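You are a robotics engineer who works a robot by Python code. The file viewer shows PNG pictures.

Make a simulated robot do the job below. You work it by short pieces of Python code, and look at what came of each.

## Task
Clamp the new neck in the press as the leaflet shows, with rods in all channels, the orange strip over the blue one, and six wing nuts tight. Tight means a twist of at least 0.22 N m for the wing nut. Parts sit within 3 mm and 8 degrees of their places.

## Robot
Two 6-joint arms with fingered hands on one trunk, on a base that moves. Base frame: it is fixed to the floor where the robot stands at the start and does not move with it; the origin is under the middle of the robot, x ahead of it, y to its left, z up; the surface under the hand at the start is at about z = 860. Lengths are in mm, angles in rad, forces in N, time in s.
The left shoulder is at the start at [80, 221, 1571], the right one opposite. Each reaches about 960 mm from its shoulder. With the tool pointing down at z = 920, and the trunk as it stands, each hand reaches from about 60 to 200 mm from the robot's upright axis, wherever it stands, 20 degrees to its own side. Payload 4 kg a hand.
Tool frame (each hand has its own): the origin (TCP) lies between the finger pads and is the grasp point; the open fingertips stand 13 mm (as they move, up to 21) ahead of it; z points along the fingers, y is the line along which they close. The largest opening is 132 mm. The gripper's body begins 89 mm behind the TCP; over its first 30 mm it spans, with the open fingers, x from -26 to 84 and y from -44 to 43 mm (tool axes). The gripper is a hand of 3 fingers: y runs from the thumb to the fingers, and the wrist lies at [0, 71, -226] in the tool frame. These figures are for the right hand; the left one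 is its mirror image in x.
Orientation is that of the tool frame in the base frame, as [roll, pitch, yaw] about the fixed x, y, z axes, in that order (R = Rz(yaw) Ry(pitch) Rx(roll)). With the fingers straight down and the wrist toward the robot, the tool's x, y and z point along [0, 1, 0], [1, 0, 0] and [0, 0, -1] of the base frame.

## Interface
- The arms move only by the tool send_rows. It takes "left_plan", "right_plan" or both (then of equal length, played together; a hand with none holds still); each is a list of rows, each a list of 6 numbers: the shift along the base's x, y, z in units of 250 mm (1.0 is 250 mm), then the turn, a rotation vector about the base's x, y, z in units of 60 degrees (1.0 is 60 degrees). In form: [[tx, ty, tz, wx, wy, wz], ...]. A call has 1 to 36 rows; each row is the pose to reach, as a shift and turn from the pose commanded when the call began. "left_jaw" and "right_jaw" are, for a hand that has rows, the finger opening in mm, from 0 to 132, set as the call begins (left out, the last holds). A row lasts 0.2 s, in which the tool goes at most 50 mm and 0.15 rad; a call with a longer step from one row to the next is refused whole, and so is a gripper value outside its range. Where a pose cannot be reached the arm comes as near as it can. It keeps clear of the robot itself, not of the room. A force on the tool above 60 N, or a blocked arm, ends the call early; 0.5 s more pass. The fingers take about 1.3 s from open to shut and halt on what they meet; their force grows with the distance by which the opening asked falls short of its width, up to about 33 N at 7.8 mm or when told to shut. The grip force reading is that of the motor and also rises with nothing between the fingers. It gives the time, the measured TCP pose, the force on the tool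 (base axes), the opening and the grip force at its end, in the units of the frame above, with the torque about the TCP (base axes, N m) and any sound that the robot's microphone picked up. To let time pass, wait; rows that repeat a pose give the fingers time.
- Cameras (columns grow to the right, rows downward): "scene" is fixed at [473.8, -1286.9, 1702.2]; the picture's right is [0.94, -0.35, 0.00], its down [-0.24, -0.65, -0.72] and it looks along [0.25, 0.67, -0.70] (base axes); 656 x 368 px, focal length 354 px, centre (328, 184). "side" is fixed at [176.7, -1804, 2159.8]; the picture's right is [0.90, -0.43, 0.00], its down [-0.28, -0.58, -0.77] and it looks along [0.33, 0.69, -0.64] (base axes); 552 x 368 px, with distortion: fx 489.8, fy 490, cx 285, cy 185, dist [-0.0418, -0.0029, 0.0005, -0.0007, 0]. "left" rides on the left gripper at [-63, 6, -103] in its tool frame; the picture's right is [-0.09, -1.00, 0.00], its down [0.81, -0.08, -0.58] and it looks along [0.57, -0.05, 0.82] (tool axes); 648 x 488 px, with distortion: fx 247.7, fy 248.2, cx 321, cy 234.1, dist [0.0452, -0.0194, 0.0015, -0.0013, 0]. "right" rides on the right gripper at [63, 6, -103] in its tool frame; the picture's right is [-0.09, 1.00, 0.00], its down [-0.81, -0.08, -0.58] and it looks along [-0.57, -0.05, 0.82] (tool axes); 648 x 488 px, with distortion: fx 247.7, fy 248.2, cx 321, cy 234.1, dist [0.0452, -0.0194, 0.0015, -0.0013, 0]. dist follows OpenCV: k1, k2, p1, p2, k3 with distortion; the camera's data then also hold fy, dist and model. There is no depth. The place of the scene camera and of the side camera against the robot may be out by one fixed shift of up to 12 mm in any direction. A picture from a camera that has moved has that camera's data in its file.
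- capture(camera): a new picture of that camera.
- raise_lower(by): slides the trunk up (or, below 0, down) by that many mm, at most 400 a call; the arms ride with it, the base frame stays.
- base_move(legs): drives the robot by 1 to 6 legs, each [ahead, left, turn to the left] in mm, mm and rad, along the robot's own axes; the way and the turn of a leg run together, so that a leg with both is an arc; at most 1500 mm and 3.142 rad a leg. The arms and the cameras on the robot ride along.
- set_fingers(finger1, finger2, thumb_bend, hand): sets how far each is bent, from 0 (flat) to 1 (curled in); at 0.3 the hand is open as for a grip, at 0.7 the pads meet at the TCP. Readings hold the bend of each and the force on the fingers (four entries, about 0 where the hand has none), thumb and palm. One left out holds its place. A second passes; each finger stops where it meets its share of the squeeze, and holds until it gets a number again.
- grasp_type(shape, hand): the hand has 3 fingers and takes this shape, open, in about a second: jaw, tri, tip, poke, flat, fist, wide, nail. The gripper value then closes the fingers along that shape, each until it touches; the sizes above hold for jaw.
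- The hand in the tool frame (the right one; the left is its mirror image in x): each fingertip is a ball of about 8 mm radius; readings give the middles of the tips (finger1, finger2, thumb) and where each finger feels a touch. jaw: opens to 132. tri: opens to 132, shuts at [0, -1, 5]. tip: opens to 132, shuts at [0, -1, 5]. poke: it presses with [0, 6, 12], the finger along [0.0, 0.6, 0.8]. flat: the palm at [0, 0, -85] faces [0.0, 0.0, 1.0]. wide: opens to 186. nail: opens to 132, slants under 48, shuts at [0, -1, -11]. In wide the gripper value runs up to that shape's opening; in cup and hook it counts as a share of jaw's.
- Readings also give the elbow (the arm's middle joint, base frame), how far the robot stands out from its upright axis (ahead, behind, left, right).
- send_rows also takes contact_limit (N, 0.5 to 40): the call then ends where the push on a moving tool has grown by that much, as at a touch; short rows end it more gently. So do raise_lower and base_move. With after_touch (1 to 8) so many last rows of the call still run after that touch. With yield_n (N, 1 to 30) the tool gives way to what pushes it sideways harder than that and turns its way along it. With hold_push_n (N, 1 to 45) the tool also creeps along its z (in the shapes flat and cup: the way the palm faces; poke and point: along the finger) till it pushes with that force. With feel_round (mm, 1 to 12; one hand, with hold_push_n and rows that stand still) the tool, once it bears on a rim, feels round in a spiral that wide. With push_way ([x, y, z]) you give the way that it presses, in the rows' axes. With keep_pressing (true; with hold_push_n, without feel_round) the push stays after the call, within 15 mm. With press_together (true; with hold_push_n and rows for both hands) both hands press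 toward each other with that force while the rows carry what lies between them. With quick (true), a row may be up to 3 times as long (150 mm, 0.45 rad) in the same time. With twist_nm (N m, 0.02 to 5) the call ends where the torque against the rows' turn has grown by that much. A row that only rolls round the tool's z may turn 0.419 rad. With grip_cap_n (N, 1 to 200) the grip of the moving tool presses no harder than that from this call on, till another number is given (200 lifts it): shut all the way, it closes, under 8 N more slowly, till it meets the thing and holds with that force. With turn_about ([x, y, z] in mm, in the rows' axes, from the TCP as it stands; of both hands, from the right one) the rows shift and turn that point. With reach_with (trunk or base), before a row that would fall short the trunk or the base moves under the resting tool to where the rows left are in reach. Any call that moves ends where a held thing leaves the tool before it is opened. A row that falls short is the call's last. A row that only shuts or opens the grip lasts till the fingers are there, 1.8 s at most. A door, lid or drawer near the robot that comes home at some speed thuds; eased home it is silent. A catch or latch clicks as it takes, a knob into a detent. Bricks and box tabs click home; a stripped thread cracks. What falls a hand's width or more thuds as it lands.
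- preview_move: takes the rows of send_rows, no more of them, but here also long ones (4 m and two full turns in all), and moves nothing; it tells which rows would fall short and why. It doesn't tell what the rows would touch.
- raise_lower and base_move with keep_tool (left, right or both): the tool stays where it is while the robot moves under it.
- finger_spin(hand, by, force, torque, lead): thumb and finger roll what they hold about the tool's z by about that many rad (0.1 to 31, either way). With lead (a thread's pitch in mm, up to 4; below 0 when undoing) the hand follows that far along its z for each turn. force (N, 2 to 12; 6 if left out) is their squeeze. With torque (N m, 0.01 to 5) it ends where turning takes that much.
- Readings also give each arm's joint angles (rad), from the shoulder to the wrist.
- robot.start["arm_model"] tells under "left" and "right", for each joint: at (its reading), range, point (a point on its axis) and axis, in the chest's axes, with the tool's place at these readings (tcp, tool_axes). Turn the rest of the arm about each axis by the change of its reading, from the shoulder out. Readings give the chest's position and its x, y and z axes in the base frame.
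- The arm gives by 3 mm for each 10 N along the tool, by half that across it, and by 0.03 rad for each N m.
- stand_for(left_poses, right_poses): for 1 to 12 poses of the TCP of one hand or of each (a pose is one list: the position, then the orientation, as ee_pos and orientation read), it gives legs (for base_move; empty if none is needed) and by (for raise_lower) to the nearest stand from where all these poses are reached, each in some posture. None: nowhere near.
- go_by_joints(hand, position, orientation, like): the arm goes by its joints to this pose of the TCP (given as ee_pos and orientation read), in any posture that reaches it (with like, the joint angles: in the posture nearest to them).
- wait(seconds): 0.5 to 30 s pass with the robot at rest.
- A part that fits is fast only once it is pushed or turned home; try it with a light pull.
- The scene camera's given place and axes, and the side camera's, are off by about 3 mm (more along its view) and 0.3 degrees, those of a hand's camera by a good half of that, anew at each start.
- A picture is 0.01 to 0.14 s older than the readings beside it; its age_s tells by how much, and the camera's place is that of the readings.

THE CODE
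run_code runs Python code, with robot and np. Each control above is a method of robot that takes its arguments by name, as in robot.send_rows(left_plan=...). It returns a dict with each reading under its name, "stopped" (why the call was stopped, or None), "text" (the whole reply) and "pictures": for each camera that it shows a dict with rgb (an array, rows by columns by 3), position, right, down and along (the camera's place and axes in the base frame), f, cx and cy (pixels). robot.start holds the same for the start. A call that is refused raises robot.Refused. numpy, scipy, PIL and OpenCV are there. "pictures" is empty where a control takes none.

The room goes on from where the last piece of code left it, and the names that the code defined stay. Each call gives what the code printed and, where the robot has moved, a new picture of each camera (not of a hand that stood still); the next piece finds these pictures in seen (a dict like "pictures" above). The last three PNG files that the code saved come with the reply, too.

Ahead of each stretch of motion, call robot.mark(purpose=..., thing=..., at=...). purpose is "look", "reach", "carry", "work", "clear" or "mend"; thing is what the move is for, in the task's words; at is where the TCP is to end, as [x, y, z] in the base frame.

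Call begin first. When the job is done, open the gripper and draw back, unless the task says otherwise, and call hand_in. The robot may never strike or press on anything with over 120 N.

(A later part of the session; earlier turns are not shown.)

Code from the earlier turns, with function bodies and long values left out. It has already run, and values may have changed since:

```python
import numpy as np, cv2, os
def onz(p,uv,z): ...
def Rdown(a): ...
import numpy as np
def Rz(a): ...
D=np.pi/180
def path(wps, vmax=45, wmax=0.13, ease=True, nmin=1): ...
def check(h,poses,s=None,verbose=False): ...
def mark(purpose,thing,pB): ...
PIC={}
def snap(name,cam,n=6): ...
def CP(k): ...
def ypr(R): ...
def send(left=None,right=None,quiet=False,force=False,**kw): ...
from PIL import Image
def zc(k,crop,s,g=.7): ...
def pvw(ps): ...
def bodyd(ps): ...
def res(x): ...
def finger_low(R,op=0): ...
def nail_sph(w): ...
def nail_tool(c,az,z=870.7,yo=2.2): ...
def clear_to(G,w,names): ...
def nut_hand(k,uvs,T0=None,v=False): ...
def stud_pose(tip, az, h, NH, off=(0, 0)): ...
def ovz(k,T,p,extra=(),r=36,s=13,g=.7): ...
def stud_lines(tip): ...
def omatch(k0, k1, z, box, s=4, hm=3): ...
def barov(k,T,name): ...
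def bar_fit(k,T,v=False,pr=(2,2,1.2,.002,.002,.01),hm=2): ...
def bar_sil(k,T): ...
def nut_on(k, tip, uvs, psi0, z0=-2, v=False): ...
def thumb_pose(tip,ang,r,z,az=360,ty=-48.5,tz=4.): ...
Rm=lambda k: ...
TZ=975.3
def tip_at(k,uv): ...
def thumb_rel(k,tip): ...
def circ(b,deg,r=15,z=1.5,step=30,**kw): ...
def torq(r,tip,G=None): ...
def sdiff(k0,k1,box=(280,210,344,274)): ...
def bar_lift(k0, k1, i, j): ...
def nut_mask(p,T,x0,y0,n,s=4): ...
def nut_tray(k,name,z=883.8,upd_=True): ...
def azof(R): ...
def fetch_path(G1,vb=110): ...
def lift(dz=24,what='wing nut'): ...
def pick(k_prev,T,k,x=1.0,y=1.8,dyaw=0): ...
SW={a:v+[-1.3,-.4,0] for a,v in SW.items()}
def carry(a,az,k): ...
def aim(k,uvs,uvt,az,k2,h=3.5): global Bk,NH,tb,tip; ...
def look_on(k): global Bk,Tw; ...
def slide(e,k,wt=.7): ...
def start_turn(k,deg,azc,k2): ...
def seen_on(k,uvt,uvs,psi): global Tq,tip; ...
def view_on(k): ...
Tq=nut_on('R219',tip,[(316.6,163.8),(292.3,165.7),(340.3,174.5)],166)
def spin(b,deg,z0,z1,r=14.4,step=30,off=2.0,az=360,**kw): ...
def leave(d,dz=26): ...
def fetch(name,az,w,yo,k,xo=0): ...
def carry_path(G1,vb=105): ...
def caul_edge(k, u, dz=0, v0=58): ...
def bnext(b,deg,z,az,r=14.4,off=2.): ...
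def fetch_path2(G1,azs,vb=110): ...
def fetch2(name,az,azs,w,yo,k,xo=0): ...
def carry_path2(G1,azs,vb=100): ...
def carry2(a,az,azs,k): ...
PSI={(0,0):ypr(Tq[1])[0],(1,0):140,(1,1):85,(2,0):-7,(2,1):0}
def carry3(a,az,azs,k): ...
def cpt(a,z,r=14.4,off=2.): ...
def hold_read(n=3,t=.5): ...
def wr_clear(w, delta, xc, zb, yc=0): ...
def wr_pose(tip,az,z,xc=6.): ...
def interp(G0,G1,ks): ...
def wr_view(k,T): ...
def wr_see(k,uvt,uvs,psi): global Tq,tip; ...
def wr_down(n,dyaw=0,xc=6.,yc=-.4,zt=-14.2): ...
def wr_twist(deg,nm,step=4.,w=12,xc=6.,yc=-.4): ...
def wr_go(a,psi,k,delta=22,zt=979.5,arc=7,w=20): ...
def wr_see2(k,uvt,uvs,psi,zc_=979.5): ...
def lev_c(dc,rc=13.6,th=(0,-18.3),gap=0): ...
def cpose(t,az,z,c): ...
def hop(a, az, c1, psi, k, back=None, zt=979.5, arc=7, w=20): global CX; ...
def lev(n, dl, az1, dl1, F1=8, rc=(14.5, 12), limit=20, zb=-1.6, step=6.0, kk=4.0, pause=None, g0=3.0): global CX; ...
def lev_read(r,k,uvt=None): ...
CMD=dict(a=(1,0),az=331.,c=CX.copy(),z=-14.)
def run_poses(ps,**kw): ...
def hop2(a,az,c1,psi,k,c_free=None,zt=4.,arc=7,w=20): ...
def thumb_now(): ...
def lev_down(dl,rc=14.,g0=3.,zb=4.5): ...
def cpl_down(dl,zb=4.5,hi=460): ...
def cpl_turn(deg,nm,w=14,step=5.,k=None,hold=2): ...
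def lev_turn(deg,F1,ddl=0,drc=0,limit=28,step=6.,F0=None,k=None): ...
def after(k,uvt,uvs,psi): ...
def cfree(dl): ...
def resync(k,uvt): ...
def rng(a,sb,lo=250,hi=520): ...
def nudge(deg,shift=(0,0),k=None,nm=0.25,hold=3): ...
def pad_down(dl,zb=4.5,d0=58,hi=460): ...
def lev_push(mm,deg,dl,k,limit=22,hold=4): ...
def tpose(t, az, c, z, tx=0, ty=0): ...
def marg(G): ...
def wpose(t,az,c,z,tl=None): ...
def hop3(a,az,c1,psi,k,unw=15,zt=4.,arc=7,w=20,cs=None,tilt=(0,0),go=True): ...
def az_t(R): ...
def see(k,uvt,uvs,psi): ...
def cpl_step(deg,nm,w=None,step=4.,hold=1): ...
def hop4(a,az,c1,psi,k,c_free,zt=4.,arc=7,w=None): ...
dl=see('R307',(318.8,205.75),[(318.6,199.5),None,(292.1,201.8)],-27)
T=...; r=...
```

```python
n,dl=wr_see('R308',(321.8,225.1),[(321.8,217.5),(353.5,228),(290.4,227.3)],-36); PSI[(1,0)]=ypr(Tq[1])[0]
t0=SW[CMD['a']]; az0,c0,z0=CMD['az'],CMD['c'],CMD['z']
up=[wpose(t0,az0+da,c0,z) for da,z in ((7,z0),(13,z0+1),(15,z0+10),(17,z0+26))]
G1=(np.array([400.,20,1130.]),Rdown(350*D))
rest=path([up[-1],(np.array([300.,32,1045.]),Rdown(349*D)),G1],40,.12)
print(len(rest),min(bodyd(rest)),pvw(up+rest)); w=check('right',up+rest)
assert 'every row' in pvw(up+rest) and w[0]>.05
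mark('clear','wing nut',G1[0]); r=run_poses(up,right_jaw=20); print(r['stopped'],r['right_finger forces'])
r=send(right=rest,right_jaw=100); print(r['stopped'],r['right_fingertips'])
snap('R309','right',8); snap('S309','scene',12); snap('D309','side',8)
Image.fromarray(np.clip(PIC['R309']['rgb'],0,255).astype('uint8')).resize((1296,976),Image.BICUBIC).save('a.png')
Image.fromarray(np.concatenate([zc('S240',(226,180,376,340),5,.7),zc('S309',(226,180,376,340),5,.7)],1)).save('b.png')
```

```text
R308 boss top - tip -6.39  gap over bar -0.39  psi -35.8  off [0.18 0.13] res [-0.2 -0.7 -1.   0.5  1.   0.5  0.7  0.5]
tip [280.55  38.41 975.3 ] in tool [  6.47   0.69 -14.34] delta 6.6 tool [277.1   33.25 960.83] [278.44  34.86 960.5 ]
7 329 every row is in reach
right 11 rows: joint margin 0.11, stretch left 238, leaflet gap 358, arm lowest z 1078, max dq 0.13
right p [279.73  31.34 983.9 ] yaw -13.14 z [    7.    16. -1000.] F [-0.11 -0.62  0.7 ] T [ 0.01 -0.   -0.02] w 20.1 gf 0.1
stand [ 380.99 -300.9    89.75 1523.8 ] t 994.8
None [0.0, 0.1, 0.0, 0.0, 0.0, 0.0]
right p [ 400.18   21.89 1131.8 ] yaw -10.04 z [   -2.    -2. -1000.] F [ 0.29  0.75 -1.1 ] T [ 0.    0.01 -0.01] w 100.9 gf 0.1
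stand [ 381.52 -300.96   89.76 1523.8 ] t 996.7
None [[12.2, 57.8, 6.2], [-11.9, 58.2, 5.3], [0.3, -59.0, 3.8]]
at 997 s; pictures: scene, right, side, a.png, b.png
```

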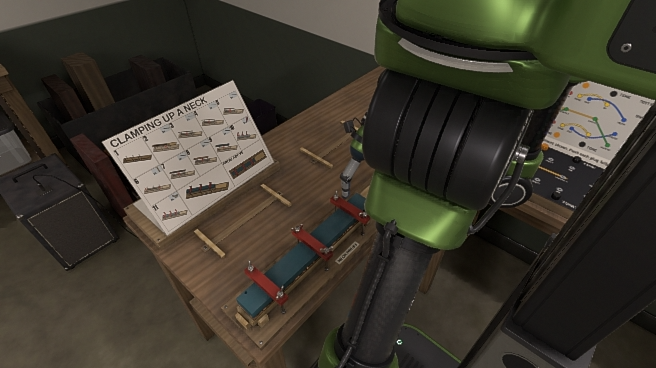

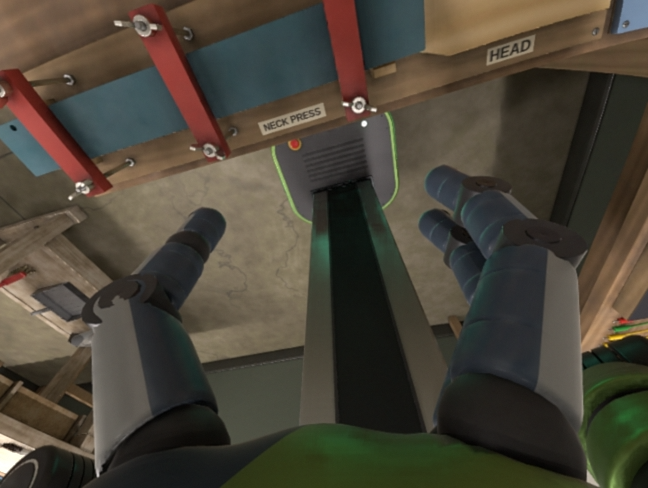

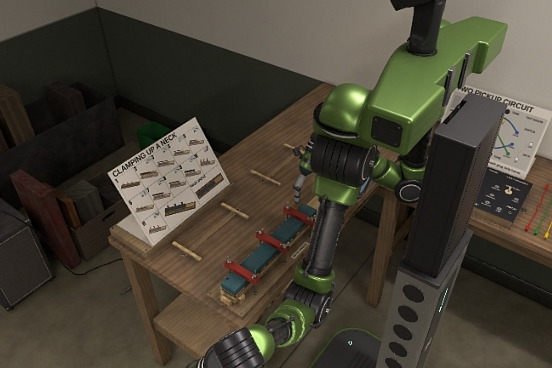

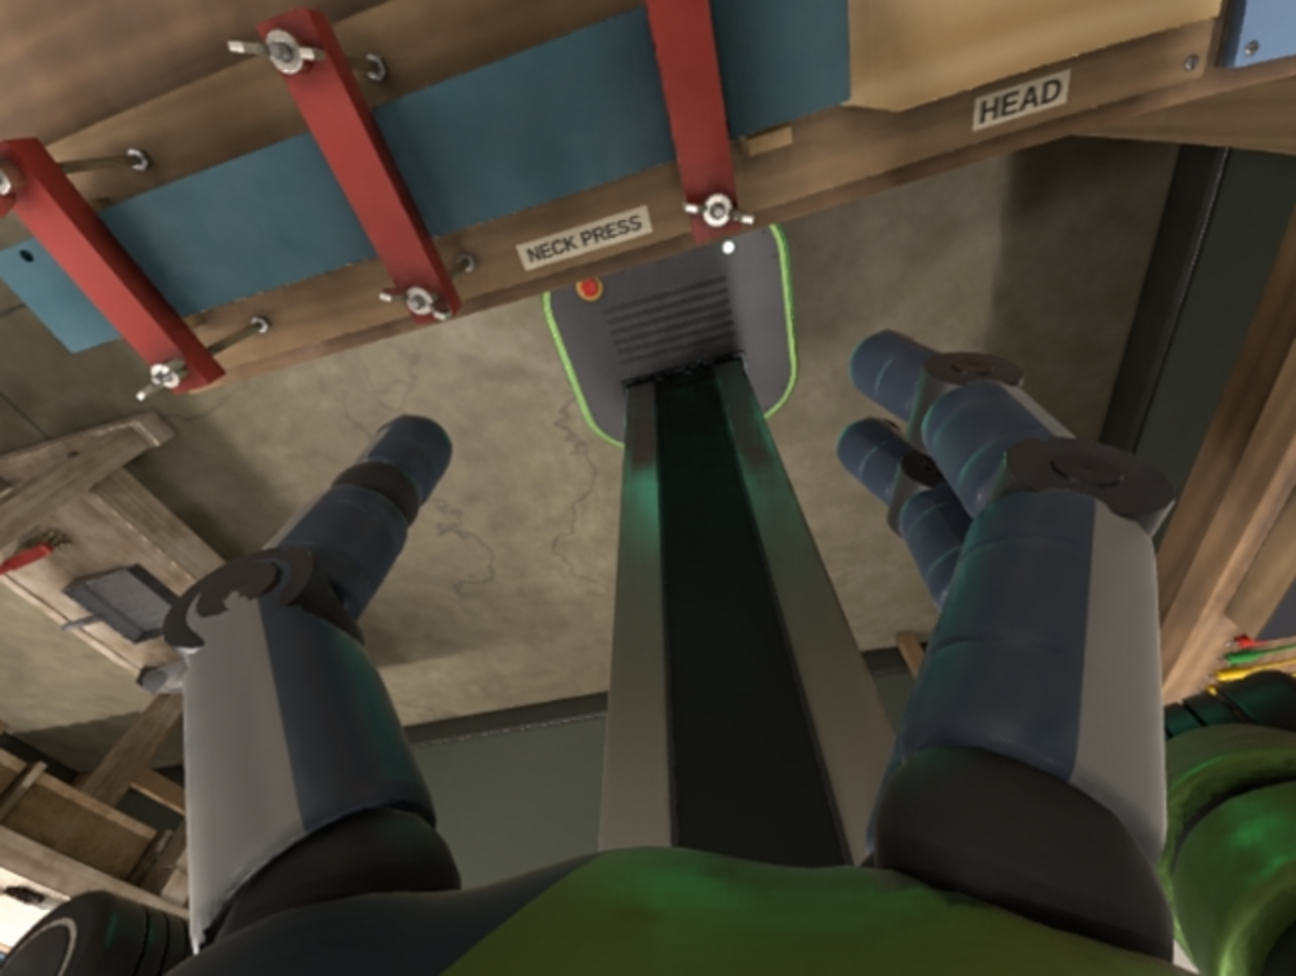

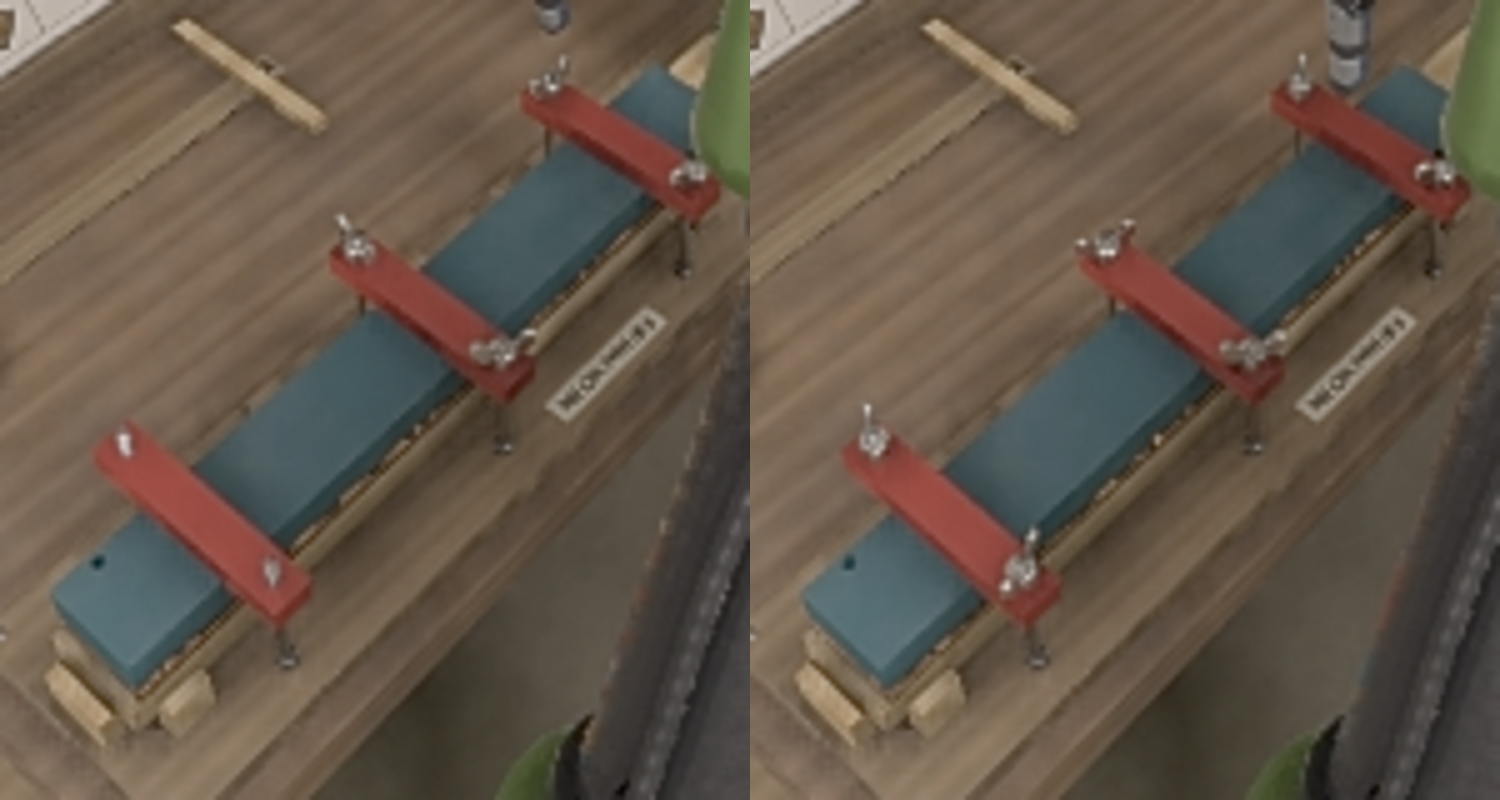

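```python
for k,i,uvs in (('R309',1,None),('R309',0,None),('R309',2,None)):
    try:
        T=bar_fit(k,((SW[(i,0)]+SW[(i,1)])/2+[0,0,-16],Rz(np.pi/2)),pr=(3,3,1.2,.002,.002,.02)); print(i,'off',T[0]-((SW[(i,0)]+SW[(i,1)])/2+[0,0,-16]))
    except Exception as e: print(i,e)
p=CP('R309')
for a,uv in {(1,1):(142,25.3),(1,0):(210,150.2),(2,0):(358.4,104.7),(0,0):(82,188)}.items(): print(a,onz(p,uv,TZ)-SW[a])
a=PIC['S240']['rgb'].astype(np.float32).mean(2); b=PIC['S309']['rgb'].astype(np.float32).mean(2)
for name,(x0,y0,x1,y1) in dict(caul_left=(234,288,262,328),caul_mid=(270,244,300,276),bench=(255,180,295,212)).items():
    W=np.array([[1,0,0],[0,1,0]],np.float32)
    _,W=cv2.findTransformECC(a[y0:y1,x0:x1].copy(),b[y0:y1,x0:x1].copy(),W,cv2.MOTION_TRANSLATION,(3,100,1e-6),None,3); print(name,'shift px',W[:,2])
Image.fromarray(zc('S309',(100,75,280,240),6,.8)).save('a.png')
```

```text
R309 [281.54  90.19 958.47] [89.11  0.    0.  ]
1 off [-0.02  0.26 -0.83]
R309 [120.27  88.02 959.17] [89.89  0.   -0.  ]
0 off [-1.29 -1.19 -0.13]
R309 [441.23  89.79 959.05] [89.98 -0.   -0.01]
2 off [-0.33 -0.87 -0.25]
(1, 1) [ 4.42 -0.6   0.  ]
(1, 0) [4.47 1.84 0.  ]
(2, 0) [-0.11  1.72  0.  ]
(0, 0) [7.07 2.1  0.  ]
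caul_left shift px [0.1 0.1]
caul_mid shift px [0.28 0.07]
bench shift px [-0.04  0.  ]
at 997 s; pictures: a.png
```

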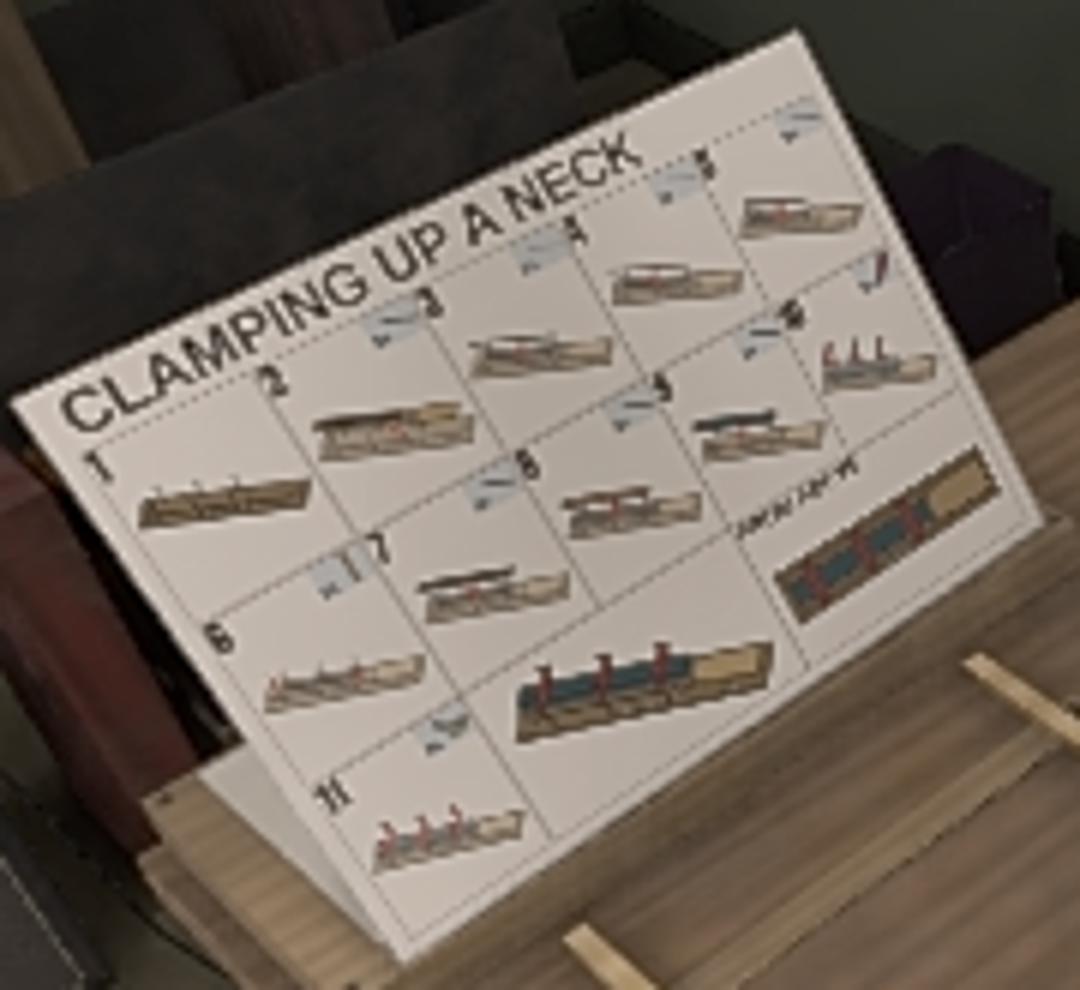

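Request:
hand_in()

```text
Handed in.
```

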